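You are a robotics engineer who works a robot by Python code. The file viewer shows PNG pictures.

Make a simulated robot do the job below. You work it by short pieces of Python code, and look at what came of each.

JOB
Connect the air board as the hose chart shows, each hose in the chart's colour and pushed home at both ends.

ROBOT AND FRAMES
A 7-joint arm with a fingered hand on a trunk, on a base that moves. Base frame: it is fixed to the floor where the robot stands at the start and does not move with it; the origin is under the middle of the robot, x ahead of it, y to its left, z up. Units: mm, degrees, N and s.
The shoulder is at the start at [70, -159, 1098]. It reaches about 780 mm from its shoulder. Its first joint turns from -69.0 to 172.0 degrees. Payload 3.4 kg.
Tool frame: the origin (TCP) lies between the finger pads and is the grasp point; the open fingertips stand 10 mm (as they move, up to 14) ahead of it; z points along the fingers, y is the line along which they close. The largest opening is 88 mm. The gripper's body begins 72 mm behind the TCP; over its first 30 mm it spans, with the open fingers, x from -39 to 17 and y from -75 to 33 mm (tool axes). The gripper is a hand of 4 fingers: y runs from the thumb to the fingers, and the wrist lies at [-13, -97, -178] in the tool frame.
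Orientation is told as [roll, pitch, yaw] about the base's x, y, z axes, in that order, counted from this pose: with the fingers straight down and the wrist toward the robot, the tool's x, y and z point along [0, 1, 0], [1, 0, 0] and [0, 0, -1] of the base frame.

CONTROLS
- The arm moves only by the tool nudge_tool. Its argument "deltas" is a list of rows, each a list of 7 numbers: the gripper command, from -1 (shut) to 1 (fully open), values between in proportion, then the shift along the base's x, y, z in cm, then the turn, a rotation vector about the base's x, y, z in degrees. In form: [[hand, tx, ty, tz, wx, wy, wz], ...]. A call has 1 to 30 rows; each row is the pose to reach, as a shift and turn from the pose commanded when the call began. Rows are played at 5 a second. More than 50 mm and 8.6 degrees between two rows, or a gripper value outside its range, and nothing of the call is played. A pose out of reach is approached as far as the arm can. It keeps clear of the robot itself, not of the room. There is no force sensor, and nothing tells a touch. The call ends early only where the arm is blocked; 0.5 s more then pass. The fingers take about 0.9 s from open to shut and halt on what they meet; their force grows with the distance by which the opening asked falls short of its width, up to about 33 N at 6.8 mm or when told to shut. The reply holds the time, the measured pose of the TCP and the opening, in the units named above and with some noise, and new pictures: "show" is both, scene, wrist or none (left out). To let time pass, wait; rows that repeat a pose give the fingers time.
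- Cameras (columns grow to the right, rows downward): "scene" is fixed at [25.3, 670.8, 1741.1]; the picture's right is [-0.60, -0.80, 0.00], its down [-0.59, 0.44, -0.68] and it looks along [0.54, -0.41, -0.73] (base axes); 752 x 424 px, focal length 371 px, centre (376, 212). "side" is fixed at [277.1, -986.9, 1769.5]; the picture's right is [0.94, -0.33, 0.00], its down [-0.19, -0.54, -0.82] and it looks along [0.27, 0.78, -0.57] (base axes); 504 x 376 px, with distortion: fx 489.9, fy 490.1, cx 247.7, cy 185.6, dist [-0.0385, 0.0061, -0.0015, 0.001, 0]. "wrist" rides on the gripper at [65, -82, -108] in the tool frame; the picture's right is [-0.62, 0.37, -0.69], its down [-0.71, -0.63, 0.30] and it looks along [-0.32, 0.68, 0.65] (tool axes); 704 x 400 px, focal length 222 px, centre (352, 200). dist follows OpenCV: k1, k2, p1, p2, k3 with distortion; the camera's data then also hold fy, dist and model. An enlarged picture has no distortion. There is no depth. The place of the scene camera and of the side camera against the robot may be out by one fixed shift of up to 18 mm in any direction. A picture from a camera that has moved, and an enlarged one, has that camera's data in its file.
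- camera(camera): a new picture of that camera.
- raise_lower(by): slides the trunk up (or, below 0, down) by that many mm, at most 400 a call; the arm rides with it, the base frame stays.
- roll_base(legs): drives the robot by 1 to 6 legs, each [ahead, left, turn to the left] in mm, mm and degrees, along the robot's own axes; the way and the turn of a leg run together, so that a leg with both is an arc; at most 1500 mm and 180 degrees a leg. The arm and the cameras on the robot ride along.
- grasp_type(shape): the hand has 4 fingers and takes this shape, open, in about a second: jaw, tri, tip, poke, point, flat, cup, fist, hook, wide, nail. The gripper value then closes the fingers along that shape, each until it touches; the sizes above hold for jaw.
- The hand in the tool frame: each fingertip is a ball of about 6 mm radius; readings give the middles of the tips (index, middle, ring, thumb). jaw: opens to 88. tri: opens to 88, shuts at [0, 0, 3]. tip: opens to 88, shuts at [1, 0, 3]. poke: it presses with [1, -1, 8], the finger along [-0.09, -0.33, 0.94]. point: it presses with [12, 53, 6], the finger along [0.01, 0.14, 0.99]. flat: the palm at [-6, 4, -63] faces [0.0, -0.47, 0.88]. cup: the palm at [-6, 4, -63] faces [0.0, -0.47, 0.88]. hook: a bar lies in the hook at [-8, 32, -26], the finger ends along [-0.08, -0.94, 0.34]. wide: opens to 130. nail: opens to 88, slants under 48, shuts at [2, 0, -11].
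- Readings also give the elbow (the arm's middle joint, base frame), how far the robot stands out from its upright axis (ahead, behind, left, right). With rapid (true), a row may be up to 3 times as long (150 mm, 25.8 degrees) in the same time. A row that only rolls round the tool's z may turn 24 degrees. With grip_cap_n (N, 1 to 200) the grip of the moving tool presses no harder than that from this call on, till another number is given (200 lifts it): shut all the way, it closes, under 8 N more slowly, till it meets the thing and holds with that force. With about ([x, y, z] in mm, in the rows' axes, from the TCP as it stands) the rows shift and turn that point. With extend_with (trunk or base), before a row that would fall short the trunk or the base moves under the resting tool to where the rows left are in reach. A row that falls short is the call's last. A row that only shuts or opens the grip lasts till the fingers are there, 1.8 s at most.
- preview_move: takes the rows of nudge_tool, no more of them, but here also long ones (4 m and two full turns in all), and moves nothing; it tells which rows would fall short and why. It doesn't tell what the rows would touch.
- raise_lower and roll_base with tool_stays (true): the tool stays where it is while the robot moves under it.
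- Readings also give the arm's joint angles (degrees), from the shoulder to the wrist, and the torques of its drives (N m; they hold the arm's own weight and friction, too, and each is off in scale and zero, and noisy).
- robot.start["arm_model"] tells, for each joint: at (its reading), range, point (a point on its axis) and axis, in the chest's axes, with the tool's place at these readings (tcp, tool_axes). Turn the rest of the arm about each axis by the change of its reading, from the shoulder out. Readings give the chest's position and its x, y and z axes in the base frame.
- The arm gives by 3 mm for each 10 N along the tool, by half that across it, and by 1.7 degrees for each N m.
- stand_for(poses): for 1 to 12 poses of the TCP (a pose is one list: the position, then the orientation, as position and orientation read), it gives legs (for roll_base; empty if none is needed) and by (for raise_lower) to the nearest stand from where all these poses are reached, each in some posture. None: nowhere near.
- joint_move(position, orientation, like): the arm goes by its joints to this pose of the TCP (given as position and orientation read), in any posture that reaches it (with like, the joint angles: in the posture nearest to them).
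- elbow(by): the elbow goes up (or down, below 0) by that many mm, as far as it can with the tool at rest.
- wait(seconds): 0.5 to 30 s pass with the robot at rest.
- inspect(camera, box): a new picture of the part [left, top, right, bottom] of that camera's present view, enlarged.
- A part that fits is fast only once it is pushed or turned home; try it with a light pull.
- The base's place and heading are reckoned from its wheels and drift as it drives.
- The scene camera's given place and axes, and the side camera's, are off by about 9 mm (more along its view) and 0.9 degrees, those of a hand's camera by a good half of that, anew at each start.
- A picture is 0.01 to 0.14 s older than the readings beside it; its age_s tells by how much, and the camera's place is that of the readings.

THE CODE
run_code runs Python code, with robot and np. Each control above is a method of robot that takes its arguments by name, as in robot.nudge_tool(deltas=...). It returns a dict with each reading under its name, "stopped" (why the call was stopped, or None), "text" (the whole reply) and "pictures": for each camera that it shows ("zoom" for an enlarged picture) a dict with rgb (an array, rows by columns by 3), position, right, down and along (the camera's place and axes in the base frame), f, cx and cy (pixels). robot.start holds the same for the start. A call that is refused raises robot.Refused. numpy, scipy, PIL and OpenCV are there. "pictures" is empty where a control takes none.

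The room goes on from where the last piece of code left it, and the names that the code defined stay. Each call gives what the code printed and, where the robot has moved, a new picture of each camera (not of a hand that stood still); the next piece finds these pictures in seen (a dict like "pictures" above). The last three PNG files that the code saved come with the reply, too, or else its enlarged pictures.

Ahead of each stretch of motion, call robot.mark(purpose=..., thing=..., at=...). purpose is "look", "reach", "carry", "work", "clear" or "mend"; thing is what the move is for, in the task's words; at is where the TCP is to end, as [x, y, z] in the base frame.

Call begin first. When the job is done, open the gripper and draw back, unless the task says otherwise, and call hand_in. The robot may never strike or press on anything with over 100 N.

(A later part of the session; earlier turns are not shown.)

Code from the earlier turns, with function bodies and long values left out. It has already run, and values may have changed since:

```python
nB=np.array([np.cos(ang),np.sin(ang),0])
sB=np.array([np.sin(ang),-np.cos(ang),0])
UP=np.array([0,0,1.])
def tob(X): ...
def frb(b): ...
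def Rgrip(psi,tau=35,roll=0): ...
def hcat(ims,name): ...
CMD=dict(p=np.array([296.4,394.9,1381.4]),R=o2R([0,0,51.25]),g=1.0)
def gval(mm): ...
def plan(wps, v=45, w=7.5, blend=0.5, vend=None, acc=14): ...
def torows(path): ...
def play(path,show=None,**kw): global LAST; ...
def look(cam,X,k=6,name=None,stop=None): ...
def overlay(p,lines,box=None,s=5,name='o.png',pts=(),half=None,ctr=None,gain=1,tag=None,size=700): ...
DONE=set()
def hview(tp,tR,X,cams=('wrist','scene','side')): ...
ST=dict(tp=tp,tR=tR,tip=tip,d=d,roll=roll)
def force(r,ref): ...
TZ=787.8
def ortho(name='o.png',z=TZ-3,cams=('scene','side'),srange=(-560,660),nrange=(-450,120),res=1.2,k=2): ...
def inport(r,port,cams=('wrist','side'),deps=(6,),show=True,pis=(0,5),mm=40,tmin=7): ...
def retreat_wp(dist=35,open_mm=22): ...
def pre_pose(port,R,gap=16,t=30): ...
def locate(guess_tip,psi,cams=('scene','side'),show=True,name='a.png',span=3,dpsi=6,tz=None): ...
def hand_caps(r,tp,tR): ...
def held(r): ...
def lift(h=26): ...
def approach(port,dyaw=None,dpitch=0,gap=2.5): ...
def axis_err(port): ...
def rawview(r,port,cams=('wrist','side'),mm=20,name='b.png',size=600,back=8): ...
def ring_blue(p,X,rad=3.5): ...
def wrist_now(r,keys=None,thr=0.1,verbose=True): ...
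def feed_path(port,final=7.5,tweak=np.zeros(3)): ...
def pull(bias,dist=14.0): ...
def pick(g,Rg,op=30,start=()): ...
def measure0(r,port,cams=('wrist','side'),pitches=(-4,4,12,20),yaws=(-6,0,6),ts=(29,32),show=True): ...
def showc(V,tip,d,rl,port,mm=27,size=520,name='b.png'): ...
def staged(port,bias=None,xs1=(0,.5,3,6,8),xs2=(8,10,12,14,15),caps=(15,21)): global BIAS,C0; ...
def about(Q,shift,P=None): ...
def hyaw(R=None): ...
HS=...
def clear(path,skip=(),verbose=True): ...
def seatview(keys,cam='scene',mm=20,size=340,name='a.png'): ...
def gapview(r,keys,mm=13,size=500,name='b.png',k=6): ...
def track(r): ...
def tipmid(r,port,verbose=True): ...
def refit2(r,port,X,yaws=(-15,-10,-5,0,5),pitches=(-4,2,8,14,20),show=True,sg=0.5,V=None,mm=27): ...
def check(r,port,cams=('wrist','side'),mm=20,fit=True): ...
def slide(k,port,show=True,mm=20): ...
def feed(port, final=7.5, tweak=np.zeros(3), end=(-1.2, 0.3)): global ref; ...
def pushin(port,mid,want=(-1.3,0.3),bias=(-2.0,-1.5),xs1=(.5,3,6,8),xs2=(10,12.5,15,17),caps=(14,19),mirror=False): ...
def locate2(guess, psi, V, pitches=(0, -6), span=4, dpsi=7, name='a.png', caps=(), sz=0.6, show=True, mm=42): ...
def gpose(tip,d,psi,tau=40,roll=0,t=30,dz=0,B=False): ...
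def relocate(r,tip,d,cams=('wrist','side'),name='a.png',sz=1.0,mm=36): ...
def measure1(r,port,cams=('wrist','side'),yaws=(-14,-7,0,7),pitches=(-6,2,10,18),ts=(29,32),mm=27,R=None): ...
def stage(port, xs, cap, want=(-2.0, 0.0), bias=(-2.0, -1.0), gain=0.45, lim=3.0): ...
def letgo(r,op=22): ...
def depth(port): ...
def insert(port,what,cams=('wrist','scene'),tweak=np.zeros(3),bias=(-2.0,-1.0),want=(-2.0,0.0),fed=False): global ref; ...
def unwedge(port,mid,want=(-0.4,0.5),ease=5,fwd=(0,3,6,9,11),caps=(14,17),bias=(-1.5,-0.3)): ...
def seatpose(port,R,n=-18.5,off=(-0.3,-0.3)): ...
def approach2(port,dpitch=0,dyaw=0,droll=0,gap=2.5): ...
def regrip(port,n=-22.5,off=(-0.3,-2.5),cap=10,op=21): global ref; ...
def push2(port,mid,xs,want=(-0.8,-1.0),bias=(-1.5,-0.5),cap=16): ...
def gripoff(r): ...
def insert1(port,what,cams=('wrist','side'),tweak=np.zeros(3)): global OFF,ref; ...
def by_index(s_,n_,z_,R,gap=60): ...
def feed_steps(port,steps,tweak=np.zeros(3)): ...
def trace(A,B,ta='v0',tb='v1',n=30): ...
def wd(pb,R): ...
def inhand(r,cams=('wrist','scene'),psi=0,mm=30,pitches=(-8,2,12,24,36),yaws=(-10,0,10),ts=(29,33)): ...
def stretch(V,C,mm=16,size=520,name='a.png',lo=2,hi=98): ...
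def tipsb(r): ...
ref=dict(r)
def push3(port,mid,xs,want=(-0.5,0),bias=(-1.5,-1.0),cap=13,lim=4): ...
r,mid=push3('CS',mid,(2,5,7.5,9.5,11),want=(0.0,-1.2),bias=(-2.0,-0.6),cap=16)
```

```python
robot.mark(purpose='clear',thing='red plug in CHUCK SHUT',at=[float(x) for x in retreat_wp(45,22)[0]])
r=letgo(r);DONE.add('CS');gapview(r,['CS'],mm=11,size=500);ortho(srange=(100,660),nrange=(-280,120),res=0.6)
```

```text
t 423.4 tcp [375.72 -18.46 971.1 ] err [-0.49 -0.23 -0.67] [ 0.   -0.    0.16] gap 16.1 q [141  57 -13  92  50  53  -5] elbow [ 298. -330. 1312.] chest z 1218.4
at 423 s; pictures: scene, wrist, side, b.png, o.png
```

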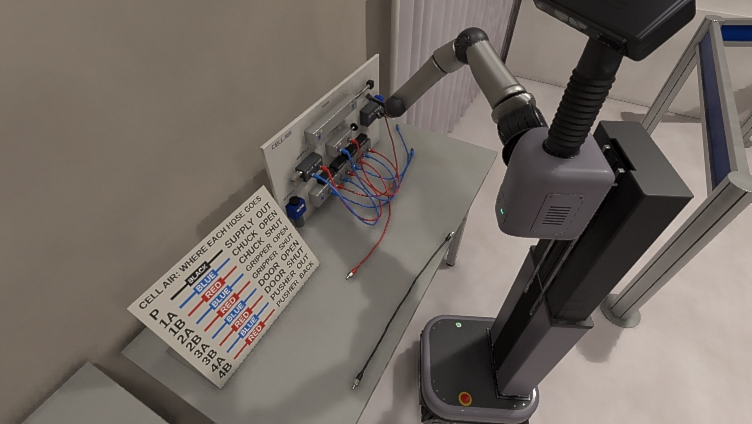

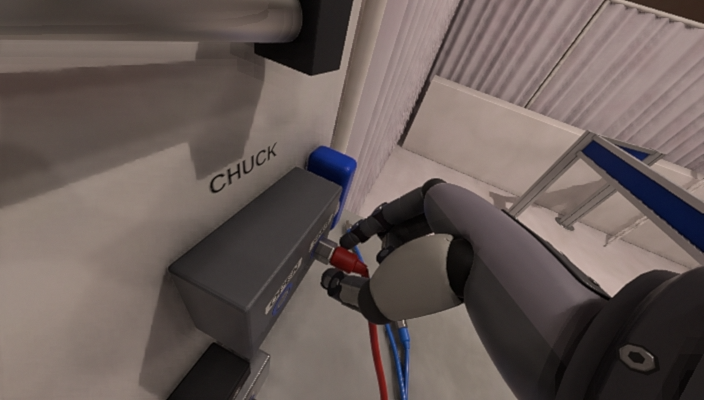

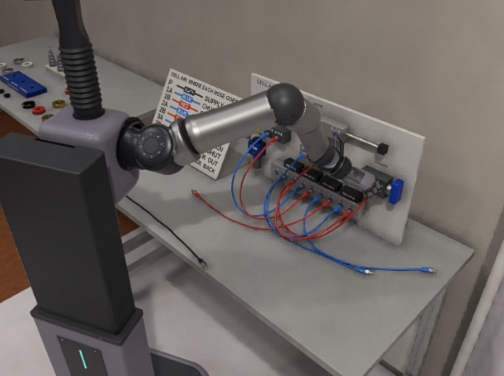

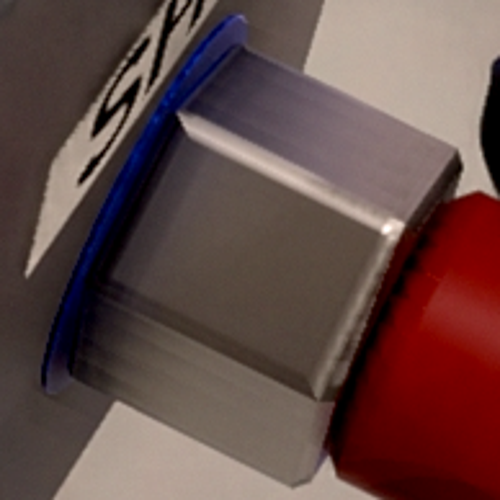

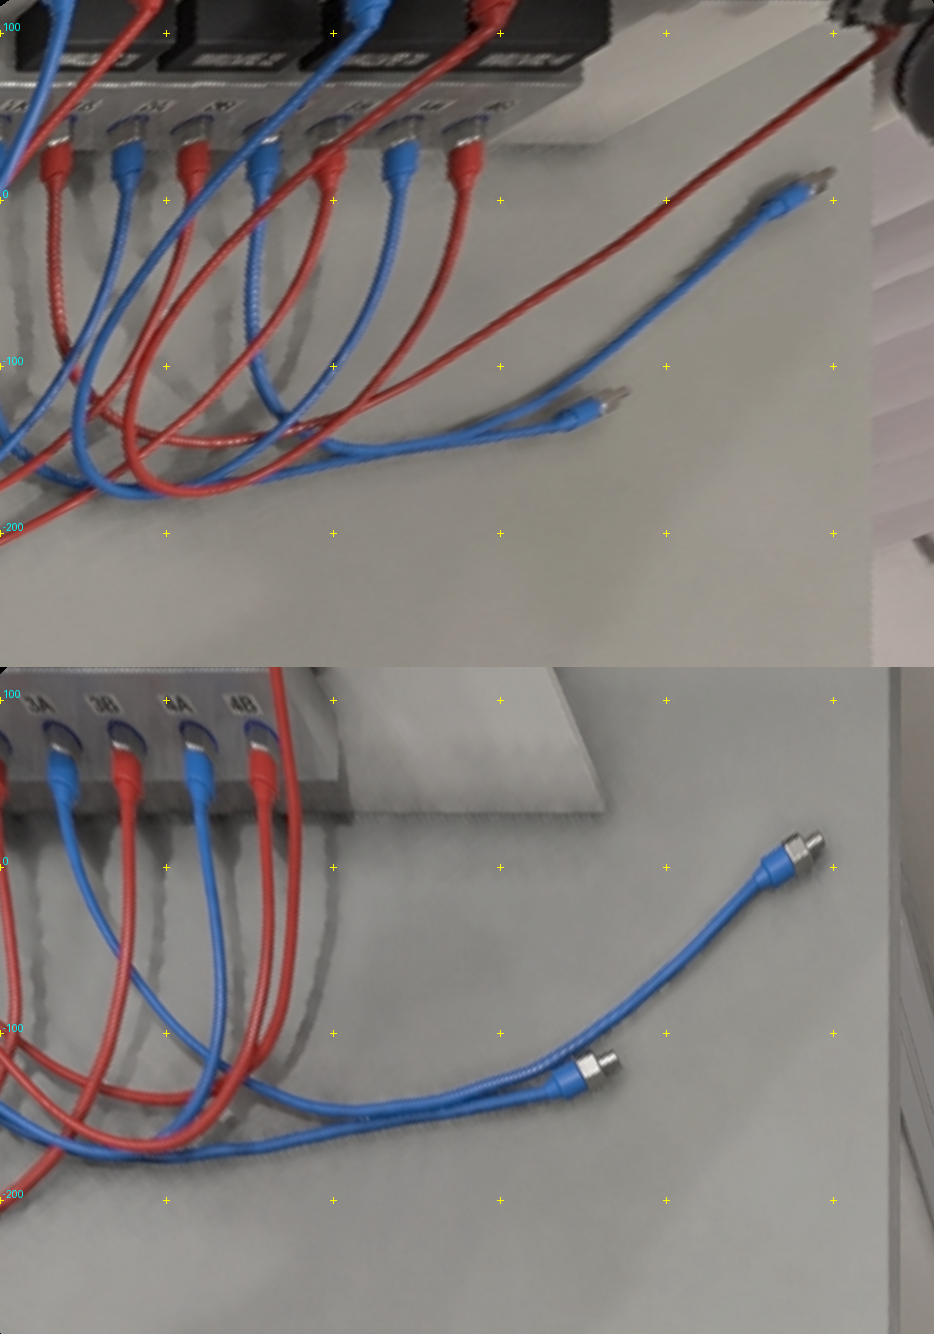

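```python
tipB,dB=locate(frb([473,-115,TZ]),-65,span=3)
psiB=np.degrees(np.arctan2(-(dB@sB),dB@nB));print(psiB)
C=tipB-28*dB;V=[look(c,C,6) for c in ('scene','side')]
ims=[overlay(p,[],name=None,ctr=C,half=70*p['f']/((C-p['position'])@p['along']),gain=1.2,size=700,tag='v%d'%i) for i,p in enumerate(V)];hcat(ims,'b.png')
for psi in (-65,-55,-45,-35):
  for tau,roll in ((33,0),(35,3),(38,3)):
    g,Rg=gpose(tipB,dB,psi,tau,roll,32.5,-0.6);print(psi,tau,roll,'cam',np.round(tob(g+Rg@HS[0][1])),'wrist',np.round(tob(g+Rg@np.array(HS[1][1]))),end=' ');clear([(g,Rg,0)])
```

```text
plug tip [ 471.79 -115.35  787.08] yaw -63.2 pitch 0.3 roll 1 inliers [42, 73] of [57, 75]
plug tip [ 471.67 -115.25  786.94] yaw -63.1 pitch 0.2 roll 33 inliers [41, 72] of [50, 75]
-63.1824440396887
-65 33 0 cam [393. -49. 933.] wrist [302. -90. 931.] clear [('table', (np.float64(10.6), 'kn5', 0)), ('plugCS', (np.float64(13.4), 'cam', 0)), ('chuck', (np.float64(31.6), 'cam', 0)), ('plug4B', (np.float64(36.6), 'w2', 0))]
-65 35 3 cam [392. -58. 938.] wrist [301. -98. 931.] clear [('table', (np.float64(8.6), 'kn5', 0)), ('plugCS', (np.float64(11.1), 'cam', 0)), ('chuck', (np.float64(40.8), 'cam', 0)), ('plug4B', (np.float64(41.7), 'w2', 0))]
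-65 38 3 cam [385. -61. 937.] wrist [ 294. -101.  925.] clear [('table', (np.float64(6.4), 'kn5', 0)), ('plugCS', (np.float64(11.1), 'cam', 0)), ('plug4B', (np.float64(39.2), 'w2', 0)), ('chuck', (np.float64(44.0), 'cam', 0))]
-55 33 0 cam [379. -58. 933.] wrist [ 297. -115.  931.] clear [('table', (np.float64(10.6), 'kn5', 0)), ('plugCS', (np.float64(12.3), 'cam', 0)), ('chuck', (np.float64(41.5), 'cam', 0)), ('plug4B', (np.float64(51.3), 'w2', 0))]
-55 35 3 cam [380. -68. 938.] wrist [ 298. -124.  931.] clear [('table', (np.float64(8.6), 'kn5', 0)), ('plugCS', (np.float64(13.1), 'cam', 0)), ('chuck', (np.float64(50.8), 'cam', 0)), ('plug4B', (np.float64(57.4), 'w2', 0))]
-55 38 3 cam [373. -72. 937.] wrist [ 291. -127.  925.] clear [('table', (np.float64(6.4), 'kn5', 0)), ('plugCS', (np.float64(16.7), 'cam', 0)), ('chuck', (np.float64(55.1), 'cam', 0)), ('plug4B', (np.float64(56.7), 'w2', 0))]
-45 33 0 cam [368. -71. 933.] wrist [ 297. -140.  931.] clear [('table', (np.float64(10.6), 'kn5', 0)), ('plugCS', (np.float64(19.0), 'cam', 0)), ('chuck', (np.float64(53.6), 'cam', 0)), ('man', (np.float64(64.9), 'cam', 0))]
-45 35 3 cam [370. -80. 938.] wrist [ 299. -149.  931.] clear [('table', (np.float64(8.6), 'kn5', 0)), ('plugCS', (np.float64(21.7), 'cam', 0)), ('chuck', (np.float64(62.7), 'cam', 0)), ('man', (np.float64(74.9), 'cam', 0))]
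-45 38 3 cam [364. -85. 937.] wrist [ 293. -154.  925.] clear [('table', (np.float64(6.4), 'kn5', 0)), ('plugCS', (np.float64(27.4), 'cam', 0)), ('chuck', (np.float64(68.1), 'cam', 0)), ('plug4B', (np.float64(75.7), 'w2', 0))]
-35 33 0 cam [359. -84. 933.] wrist [ 301. -165.  931.] clear [('table', (np.float64(10.6), 'kn5', 0)), ('plugCS', (np.float64(30.6), 'cam', 0)), ('chuck', (np.float64(67.4), 'cam', 0)), ('man', (np.float64(74.3), 'cam', 0))]
-35 35 3 cam [362. -93. 938.] wrist [ 304. -174.  931.] clear [('table', (np.float64(8.6), 'kn5', 0)), ('plugCS', (np.float64(33.8), 'cam', 0)), ('chuck', (np.float64(76.1), 'cam', 0)), ('man', (np.float64(84.5), 'cam', 0))]
-35 38 3 cam [358. -99. 937.] wrist [ 300. -179.  925.] clear [('table', (np.float64(6.4), 'kn5', 0)), ('plugCS', (np.float64(40.6), 'cam', 0)), ('chuck', (np.float64(82.3), 'cam', 0)), ('man', (np.float64(88.9), 'cam', 0))]
at 423 s; pictures: a.png, b.png
```

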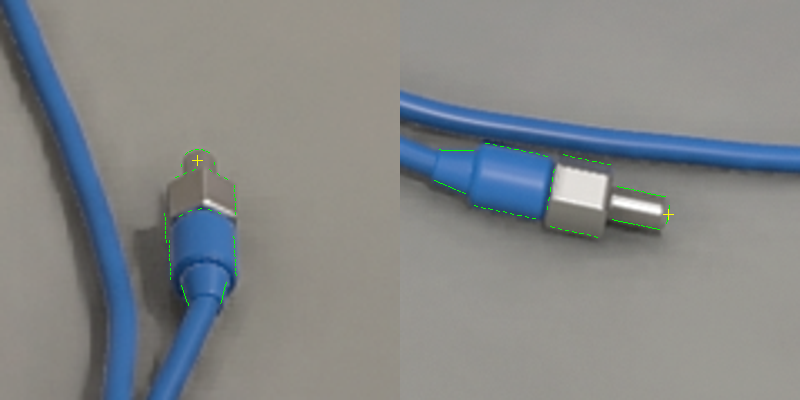

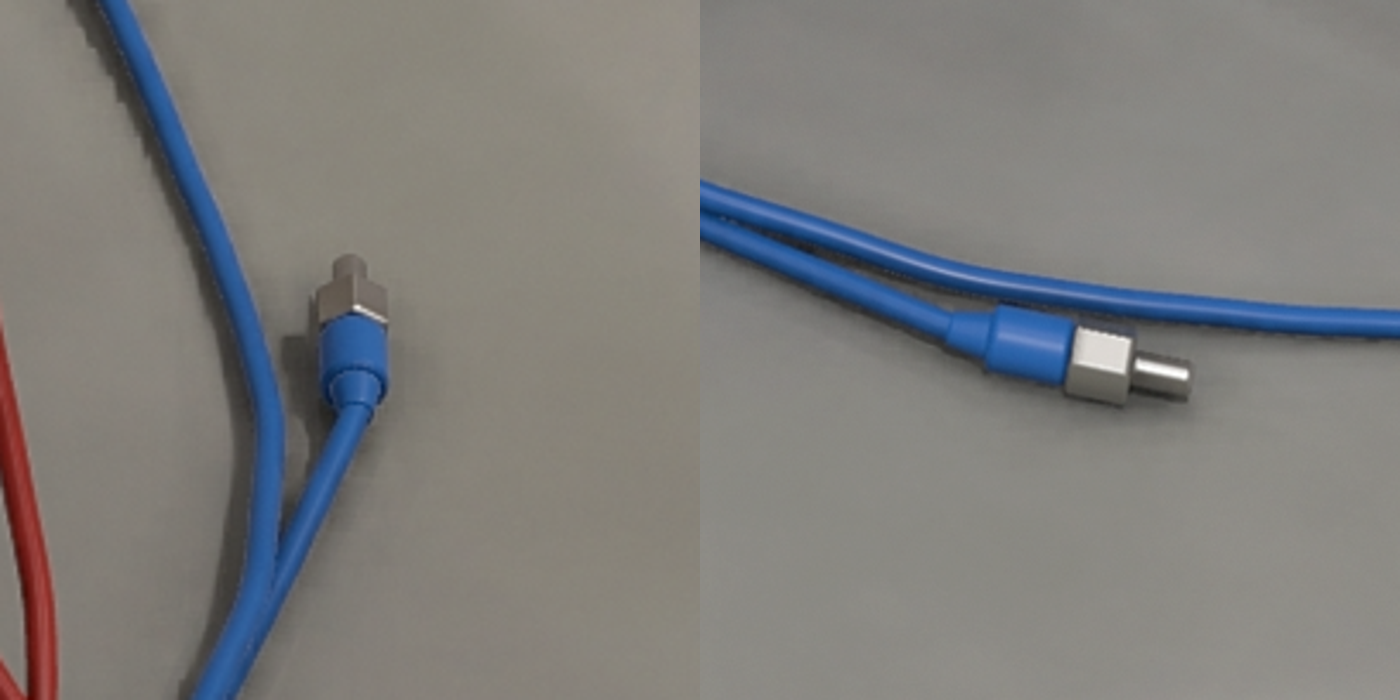

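```python
g,Rg=gpose(tipB,dB,-61,35,-0.5,32.5,-0.3);dh=dB.copy();dh[2]=0
op=gval(22)
wp=[retreat_wp(50,22),(frb([425,-165,965]),Rgrip(-25,35,-4),op,45),(g+55*dh+45*UP-45*nB,Rg,op,40),(g+44*dh+15*UP,Rg,op,22),(g+22*dh+0.8*UP,Rg,op,14),(g-0.5*UP,Rg,op,11)]
path=plan(wp,blend=0.4)
for p,R,_ in path: print(np.round(tob(p),1),'cam',np.round(tob(p+R@HS[0][1])),round(clear([(p,R,0)],verbose=False),1))
clear(path[3:]);rr=robot.preview_move(deltas=torows(path));print(len(path),rr['text'])
```

```text
[376.2 -22.4 976.5] cam [ 263.  -37. 1109.] 9.2
[376.2 -33.  988.6] cam [ 263.  -47. 1121.] 25.0
[ 377.5  -47.8 1000.8] cam [ 265.  -61. 1133.] 42.1
[ 385.1  -71.5 1000.5] cam [ 273.  -77. 1134.] 56.0
[ 398.5 -103.1  989.1] cam [ 288.  -95. 1124.] 73.0
[ 412.4 -134.1  975.8] cam [ 306. -113. 1112.] 88.3
[ 426.1 -154.2  958.1] cam [ 325. -121. 1096.] 97.9
[ 439.5 -161.6  935.4] cam [ 345. -117. 1074.] 99.6
[ 452.8 -159.6  908.9] cam [ 366. -104. 1049.] 76.0
[ 466.  -157.   882.2] cam [ 388.  -92. 1024.] 48.9
[ 479.2 -154.4  855.6] cam [411. -82. 998.] 33.6
[ 486.7 -147.1  833.5] cam [426. -70. 977.] 30.1
[ 485.2 -132.4  818.6] cam [426. -54. 962.] 18.1
[ 480.4 -117.8  806.5] cam [422. -39. 950.] 12.5
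[ 472.  -116.5  797.5] cam [413. -38. 941.] 16.1
[ 461.8 -121.6  791. ] cam [403. -43. 935.] 12.0
[ 452.  -126.5  788.8] cam [393. -48. 933.] 9.7
[ 444.2 -130.5  788.2] cam [385. -52. 932.] 9.2
[ 441.  -132.1  788. ] cam [382. -54. 932.] 9.0
clear [('table', (np.float64(9.0), 'kn5', 15)), ('plugCS', (np.float64(12.5), 'camarm', 10)), ('chuck', (np.float64(21.0), 'cam', 11)), ('plug4B', (np.float64(39.4), 'w2', 14))]
19 every row is in reach
fingertips at the last pose, as now bent (base frame): [[910.0, -162.0, 784.0], [891.0, -127.0, 823.0], [880.0, -117.0, 820.0], [927.0, -135.0, 785.0]]
at 423 s; pictures: scene, wrist, side
```

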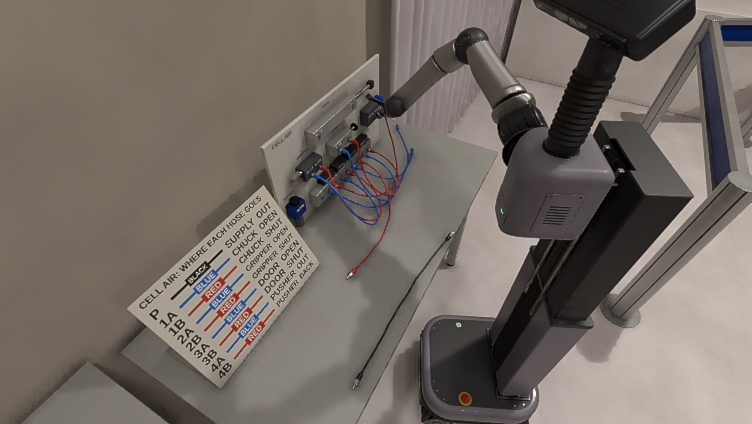

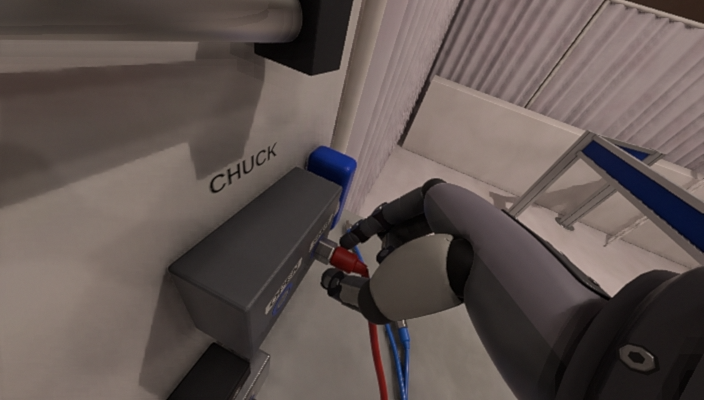

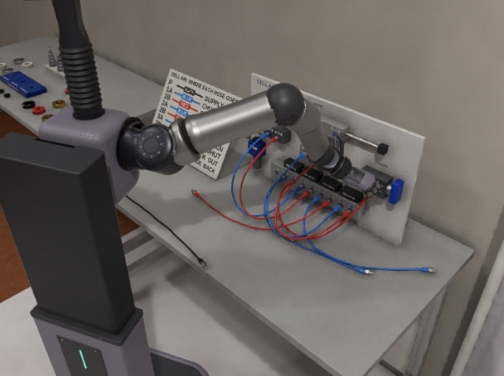

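```python
robot.mark(purpose='reach',thing='blue hose from 1A, free plug',at=[float(x) for x in g])
r=play(path);tipsb(r)
tp,tR=wrist_now(r);V=hview(tp,tR,tipB-28*dB,('wrist','side'));stretch(V,tipB-28*dB,mm=38,size=600,lo=0.5,hi=99.5)
```

```text
t 428.0 tcp [ 442.35 -131.92  790.4 ] err [1.31 0.18 2.37] [ 0.02 -0.14 -0.14] gap 22.1 q [ 76  51  22  47 104  64  10] elbow [ 246. -287. 1148.] chest z 1219.7
index [ 452.62 -145.34  788.5 ] thumb [ 436.3  -115.62  789.76]
ports [] corr [0. 0. 0.] res -1.0
at 428 s; pictures: scene, wrist, side, a.png
```

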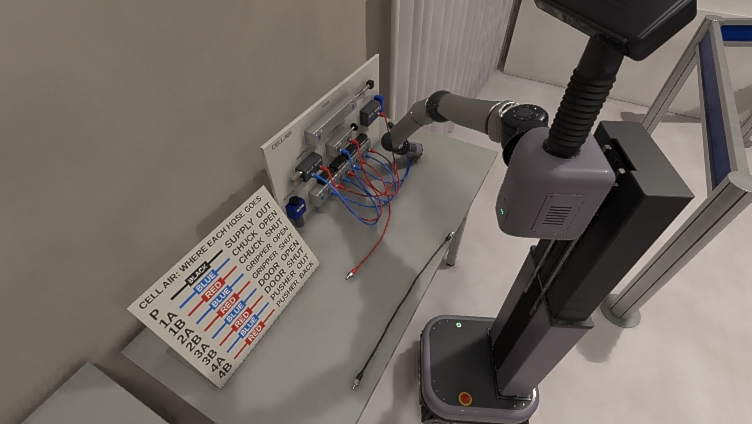

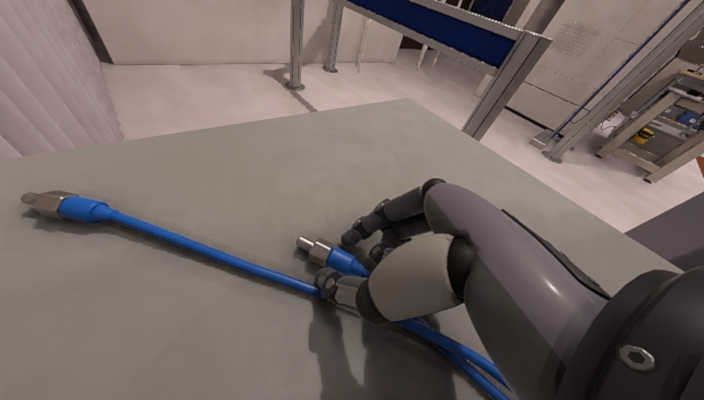

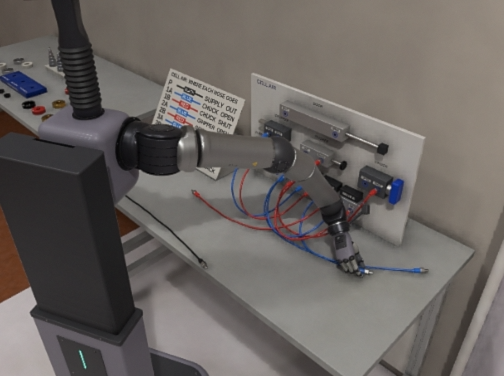

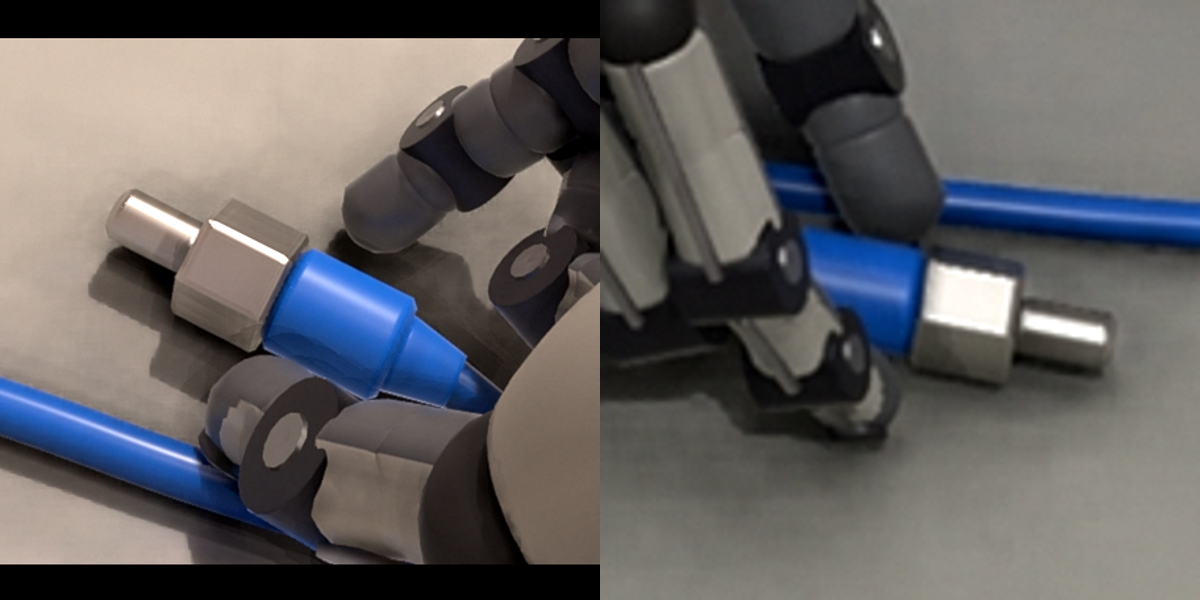

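```python
r=play([(CMD['p'],CMD['R'],-1.0)]*3,grip_cap_n=8);print(r['fingertips'],held(r));tipsb(r)
tip,d=inhand(r,cams=('wrist',),psi=-61,pitches=(-6,0,6))
```

```text
t 429.6 tcp [ 440.67 -134.44  790.6 ] err [-0.37 -2.33  2.57] [-0.08  0.06 -0.04] gap 2.6 q [ 76  51  22  47 104  64  10] elbow [ 247. -290. 1151.] chest z 1218.4
[[0.3, 8.5, 3.6], [-7.2, -2.9, -45.9], [-21.5, -6.3, -51.9], [1.0, -11.1, 3.1]] True
index [ 446.82 -140.78  787.91] thumb [ 437.58 -123.48  788.52]
ports [] corr [0. 0. 0.] res -1.0
plug tip [ 468.89 -115.27  787.48] yaw -62.0 pitch -2.5 roll 7 inliers [61] of [64]
plug tip [ 469.57 -114.47  788.06] yaw -60.2 pitch 0.2 roll 68 inliers [53] of [59]
axis - tip middle lat,z -1.4 2.3 t 30.1
at 430 s; pictures: scene, wrist, side, a.png
```

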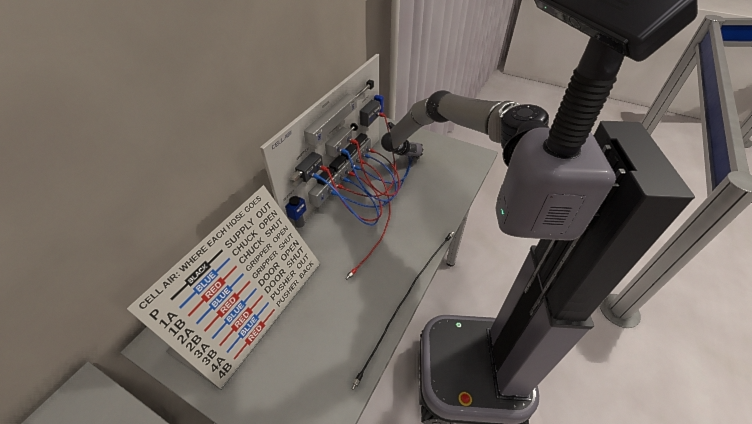

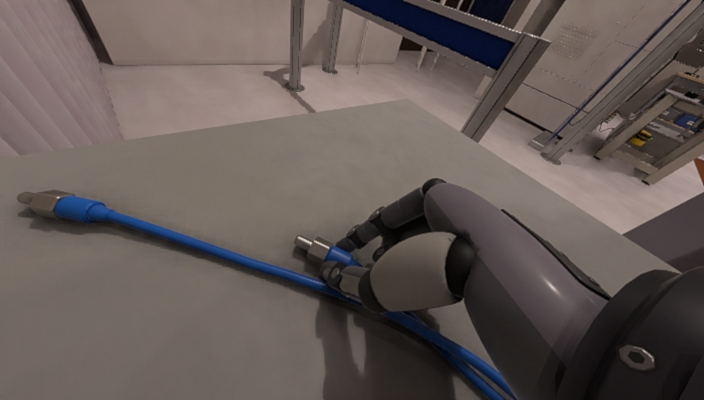

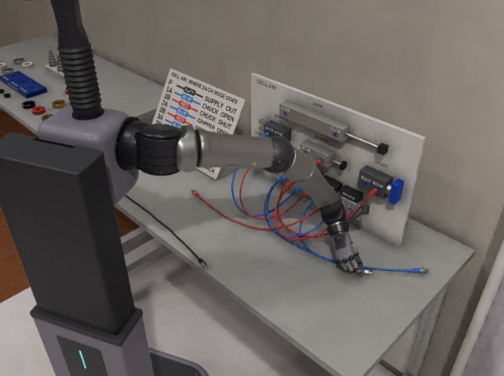

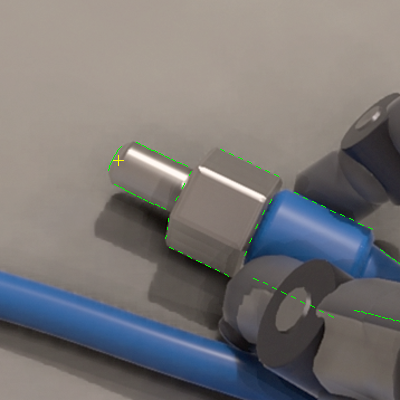

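```python
robot.mark(purpose='carry',thing='blue hose to CHUCK OPEN',at=[float(x) for x in pre_pose('CO',Rgrip(0,34,-7),18,31)])
c=CMD['p'].copy()
path=plan([(c+8*UP-6*nB,CMD['R'],-1,8),(c+14*UP-40*nB-4*sB,Rgrip(-56,35,-1),-1,18),(c+36*UP-66*nB-14*sB,Rgrip(-48,35,-2),-1,20)],w=5);clear(path)
r=play(path);print(r['fingertips'][0],r['fingertips'][3],held(r))
tip,d=inhand(r,cams=('wrist','side'),psi=-48)
```

```text
clear [('plugCS', (np.float64(8.6), 'cam', 1)), ('table', (np.float64(10.9), 'kn5', 0)), ('chuck', (np.float64(38.1), 'cam', 0)), ('plug4B', (np.float64(41.9), 'w2', 0))]
t 431.9 tcp [ 427.33 -198.62  824.4 ] err [ 0.29 -0.52  0.37] [ 0.04  0.09 -0.14] gap 1.9 q [108  60  -2  89  76  61  31] elbow [ 286. -302. 1232.] chest z 1218.6
[0.6, 9.7, 3.4] [0.9, -11.5, 3.6] True
ports [] corr [0. 0. 0.] res -1.0
plug tip [ 450.97 -174.49  819.77] yaw -45.6 pitch -1.6 roll 2 inliers [68, 31] of [70, 34]
plug tip [ 451.22 -174.38  819.6 ] yaw -46.2 pitch -2.6 roll 1 inliers [61, 27] of [65, 30]
axis - tip middle lat,z -0.1 -0.5 t 31.0
at 432 s; pictures: scene, wrist, side, a.png
```

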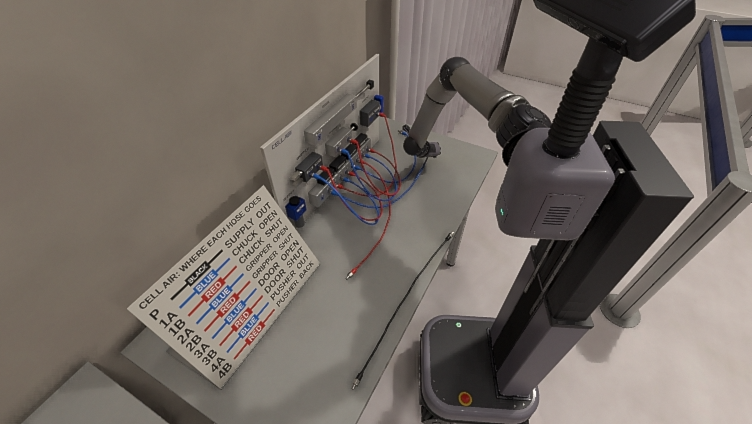

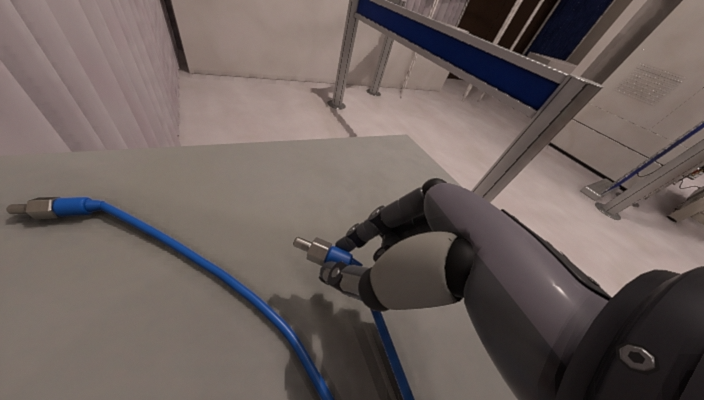

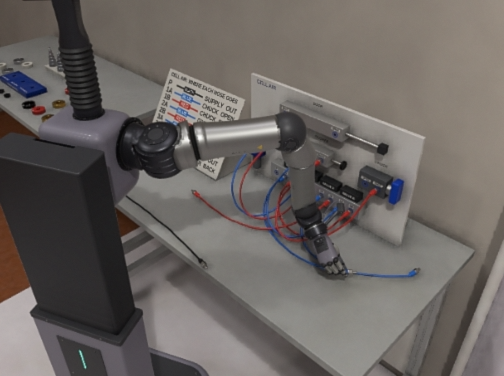

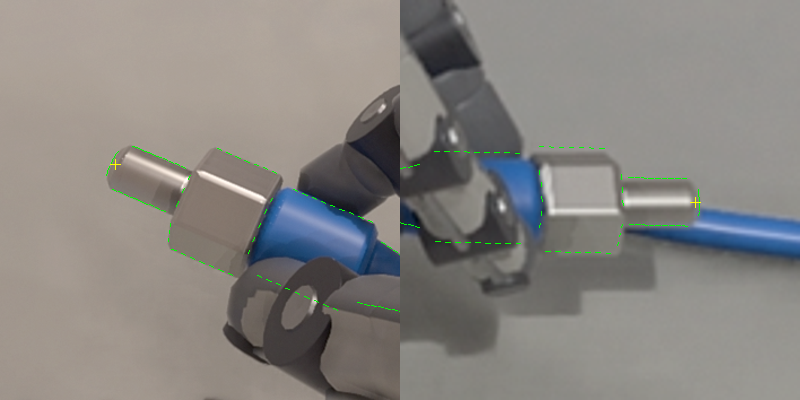

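```python
Rp=Rgrip(-1,35,-7);pp=pre_pose('CO',Rp,18,31)
w=[(frb([378,-178,900]),Rgrip(-22,35,-5),-1),(frb([339,-112,963]),Rgrip(-3,35,-7),-1),(pp,Rp,-1,18)]
path=plan(w,v=26,w=6.5);print(min(round(wd(tob(p),R)) for p,R,_ in path));m=clear(path);rr=robot.preview_move(deltas=torows(path));print(len(path),rr['text'])
if m>12 and 'every row is in reach' in rr['text']:
    r=play(path,grip_cap_n=10);print(r['fingertips'][0],r['fingertips'][3],held(r))
    measure1(r,'CO',cams=('wrist','scene'));o=gripoff(r)
```

```text
338
clear [('plugCS', (np.float64(26.6), 'ix', 13)), ('door', (np.float64(46.4), 'cam', 13)), ('table', (np.float64(50.8), 'kn5', 0)), ('chuck', (np.float64(56.2), 'ix', 13))]
14 every row is in reach
fingertips at the last pose, as now bent (base frame): [[952.0, -29.0, 969.0], [912.0, -28.0, 1003.0], [898.0, -33.0, 1000.0], [942.0, -9.0, 966.0]]
t 435.2 tcp [339.04 -53.49 969.8 ] err [-0.   -1.51 -1.09] [ 0.1   0.26 -0.06] gap 2.7 q [137  41 -20 103  56  49  14] elbow [ 233. -308. 1352.] chest z 1219.2
[0.1, 8.4, 4.5] [0.1, -11.6, 1.8] True
ports [('CO', 0.45)] corr [0.04 0.06 0.  ] res 0.0
plug tip [336.52 -19.72 967.13] yaw 3.9 pitch 3.8 roll -7 inliers [62, 40] of [62, 41]
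plug tip [336.91 -19.55 966.64] yaw 1.9 pitch 1.4 roll -7 inliers [60, 39] of [61, 43]
t 29.8 off [-0.99  1.7   1.95] radial-10.8 [ 0.72 -0.31  1.18] tau 34.9 | tip - port (s,n,z) [ -0.39 -19.72  -1.02]
axis - fingertip middle (s,z) [ 1.14 -2.07] t 30.9
at 436 s; pictures: scene, wrist, side, b.png
```

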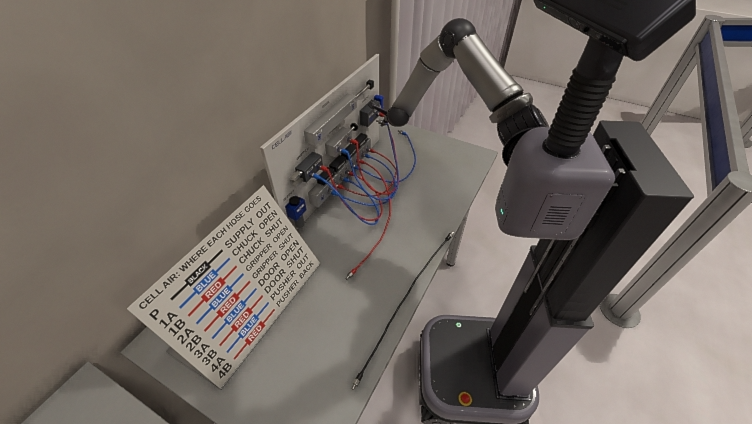

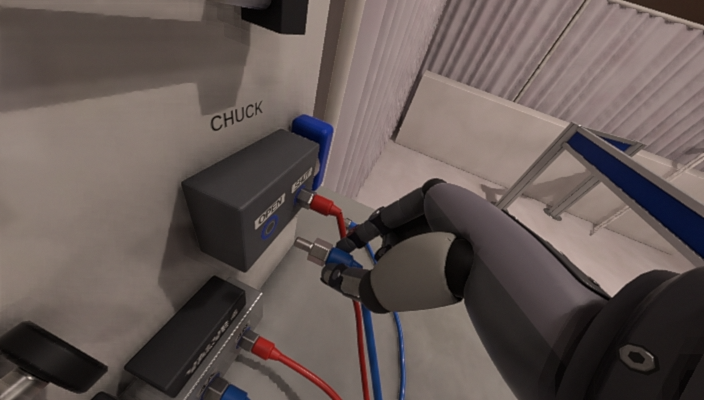

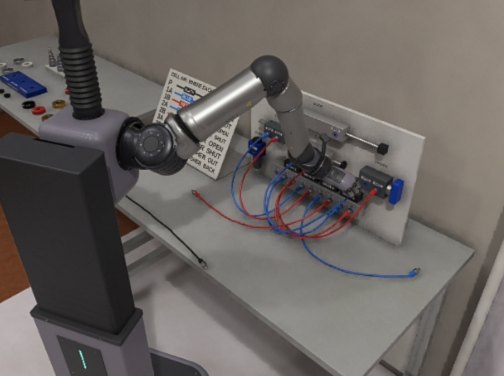

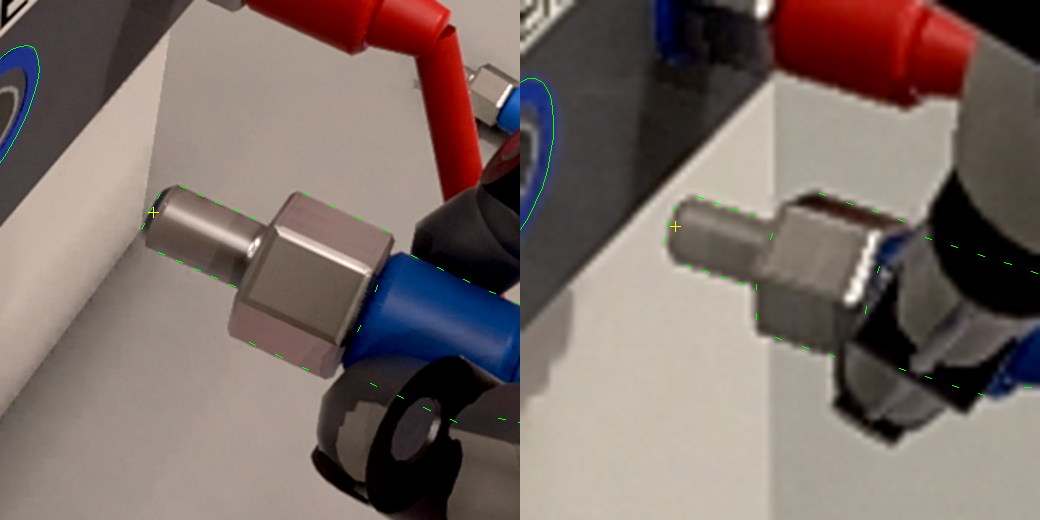

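```python
measure1(r,'CO',cams=('wrist','scene','side'));o=gripoff(r)
stretch(ST['V'][2:],ST['tip']-12*nB,mm=24,size=700,lo=1,hi=97)
```

```text
ports [('CO', 0.45)] corr [-0.09 -0.09 -0.03] res 0.0
plug tip [338.55 -19.56 969.17] yaw -0.7 pitch 6.7 roll -3 inliers [59, 38, 0] of [59, 44, 0]
plug tip [338.66 -19.63 969.02] yaw -1.9 pitch 5.1 roll -2 inliers [58, 34, 0] of [58, 41, 0]
t 30.4 off [-0.75  1.29  1.39] radial-10.8 [0.32 0.03 0.8 ] tau 34.9 | tip - port (s,n,z) [  1.64 -19.56   1.03]
axis - fingertip middle (s,z) [ 0.58 -1.57] t 31.4
at 439 s; pictures: b.png, a.png
```

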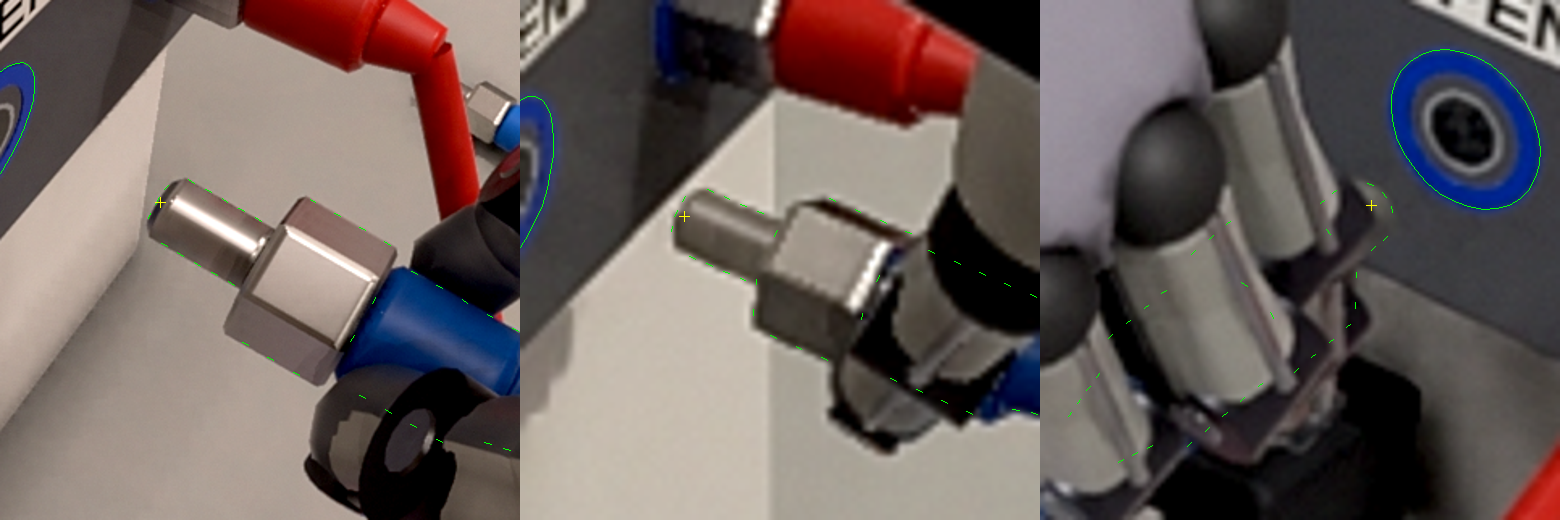

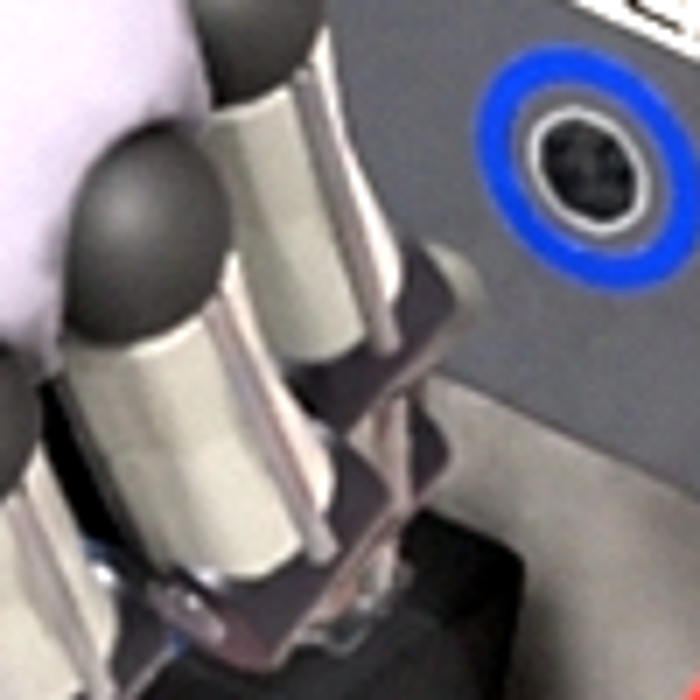

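```python
measure1(r,'CO',cams=('wrist','scene','side'),pitches=(2,7,12));o=gripoff(r)
robot.mark(purpose='work',thing='push blue plug into CHUCK OPEN',at=[float(x) for x in pre_pose('CO',CMD['R'],-12,31)])
r=approach2('CO',dpitch=-1.5,dyaw=0.5);check(r,'CO',cams=('wrist','scene','side'))
```

```text
ports [('CO', 0.44)] corr [-0.06 -0.1  -0.  ] res 0.0
plug tip [338.87 -19.51 969.01] yaw -0.9 pitch 6.9 roll 59 inliers [57, 41, 0] of [58, 45, 0]
plug tip [338.92 -19.51 968.95] yaw -1.3 pitch 6.4 roll 59 inliers [58, 36, 0] of [58, 43, 0]
t 30.4 off [-0.91  1.43  1.69] radial-10.8 [0.43 0.05 1.03] tau 34.9 | tip - port (s,n,z) [  1.96 -19.51   0.87]
axis - fingertip middle (s,z) [ 0.75 -1.9 ] t 31.4
clear [('door', (np.float64(10.9), 'cam', 4)), ('plugCS', (np.float64(15.3), 'kn2', 4)), ('chuck', (np.float64(22.1), 'ix', 4)), ('board', (np.float64(46.9), 'cam', 4))]
t 440.3 tcp [336.97 -34.76 970.1 ] err [-0.39  0.17 -0.55] [-0.12  0.04 -0.23] gap 3.3 q [134  40 -18  98  61  47   8] elbow [ 224. -302. 1347.] chest z 1219.2
tracked [-0.45 -2.36 -0.2 ] [-0.43  0.03]
plug tip [336.49  -2.36 968.67] yaw -0.1 pitch 7.4 roll 59 inliers [57, 37, 3] of [59, 41, 3]
plug tip [336.47  -2.37 968.69] yaw 0.0 pitch 7.5 roll 59 inliers [55, 36, 3] of [58, 41, 3]
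fitted  [-0.42 -2.36  0.52] [-0.42  0.83]
at 440 s; pictures: scene, wrist, side, b.png
```

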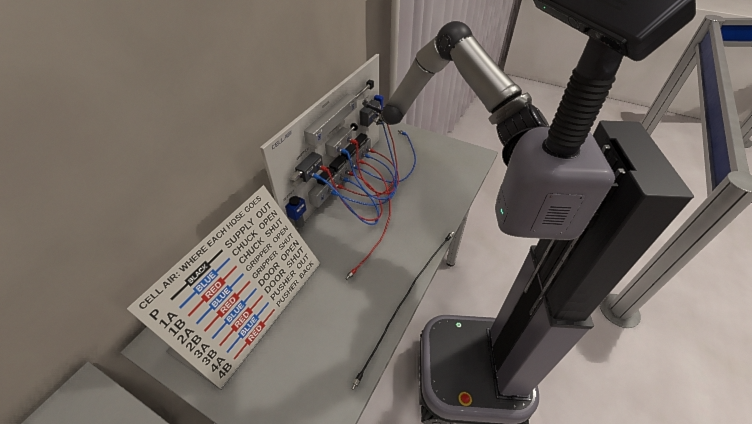

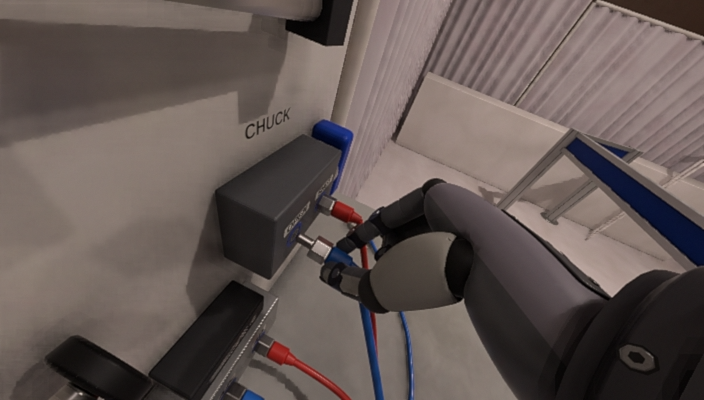

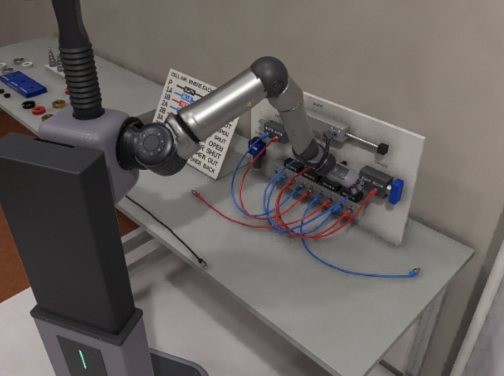

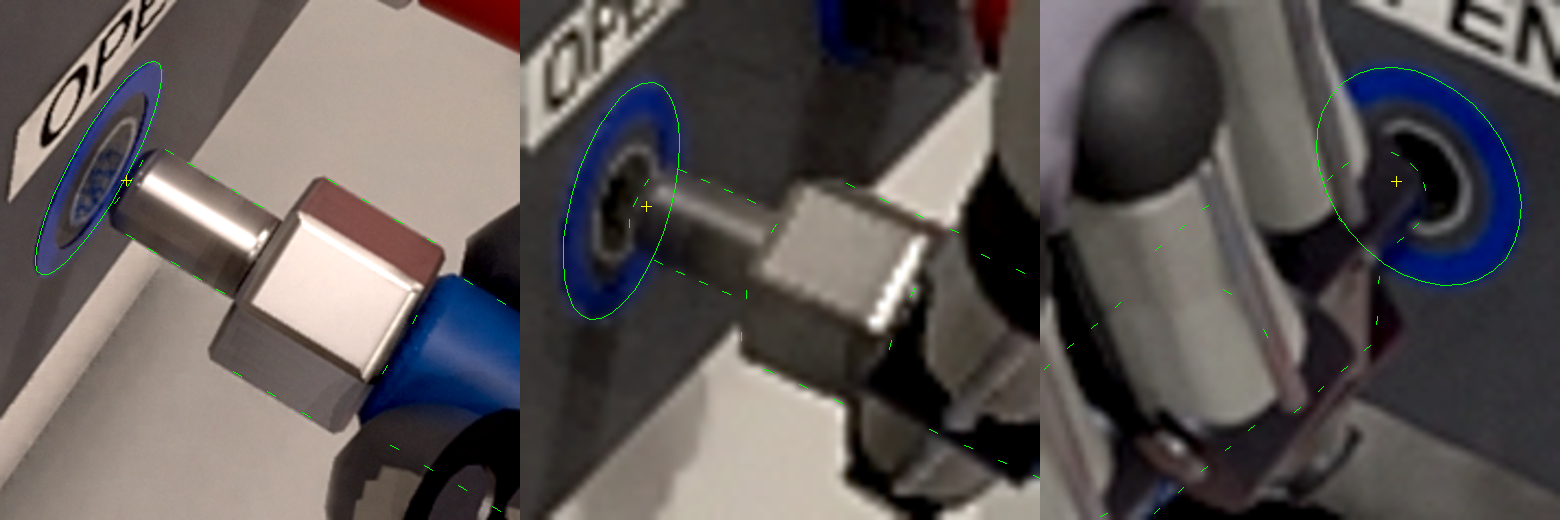

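```python
ref=dict(r);r=play(feed_path('CO',final=7.0));print('F',force(r,ref),r['fingertips'][0],r['fingertips'][3]);inport(r,'CO',cams=('wrist','scene'),deps=(1,3,6),pis=(0,6),tmin=4,mm=26);mid=tipmid(r,'CO');o=gripoff(r)
```

```text
t 442.0 tcp [338.8  -27.86 973.9 ] err [ 0.99 -2.03 -0.17] [-0.07  0.17 -0.24] gap 1.9 q [134  40 -18  96  63  46   5] elbow [ 225. -299. 1347.] chest z 1220.3
F [-1.16  3.4   0.83] [2.4, 8.2, 3.2] [-0.8, -10.9, 2.9]
ports [('CO', 0.21)] corr [-0.49 -1.38  0.09] res 0.2
plug tip [336.66   3.47 968.27] yaw 4.8 pitch 0.7 roll -3 inliers [45, 30] of [47, 33]
plug tip [336.55   3.07 968.48] yaw 4.5 pitch 0.5 roll -6 inliers [41, 26] of [41, 29]
tips rel port [ 10.52 -24.88   5.4 ] [ -8.28 -27.54   1.58] tool err [ 1.28 -2.73 -0.18]
index [ 10.52 -24.88   5.4 ] thumb [ -8.28 -27.54   1.58] mid [  1.12 -26.21   3.49]
axis - fingertip middle (s,z) [ 1.09 -3.72] t 29.6
at 442 s; pictures: scene, wrist, side, b.png
```

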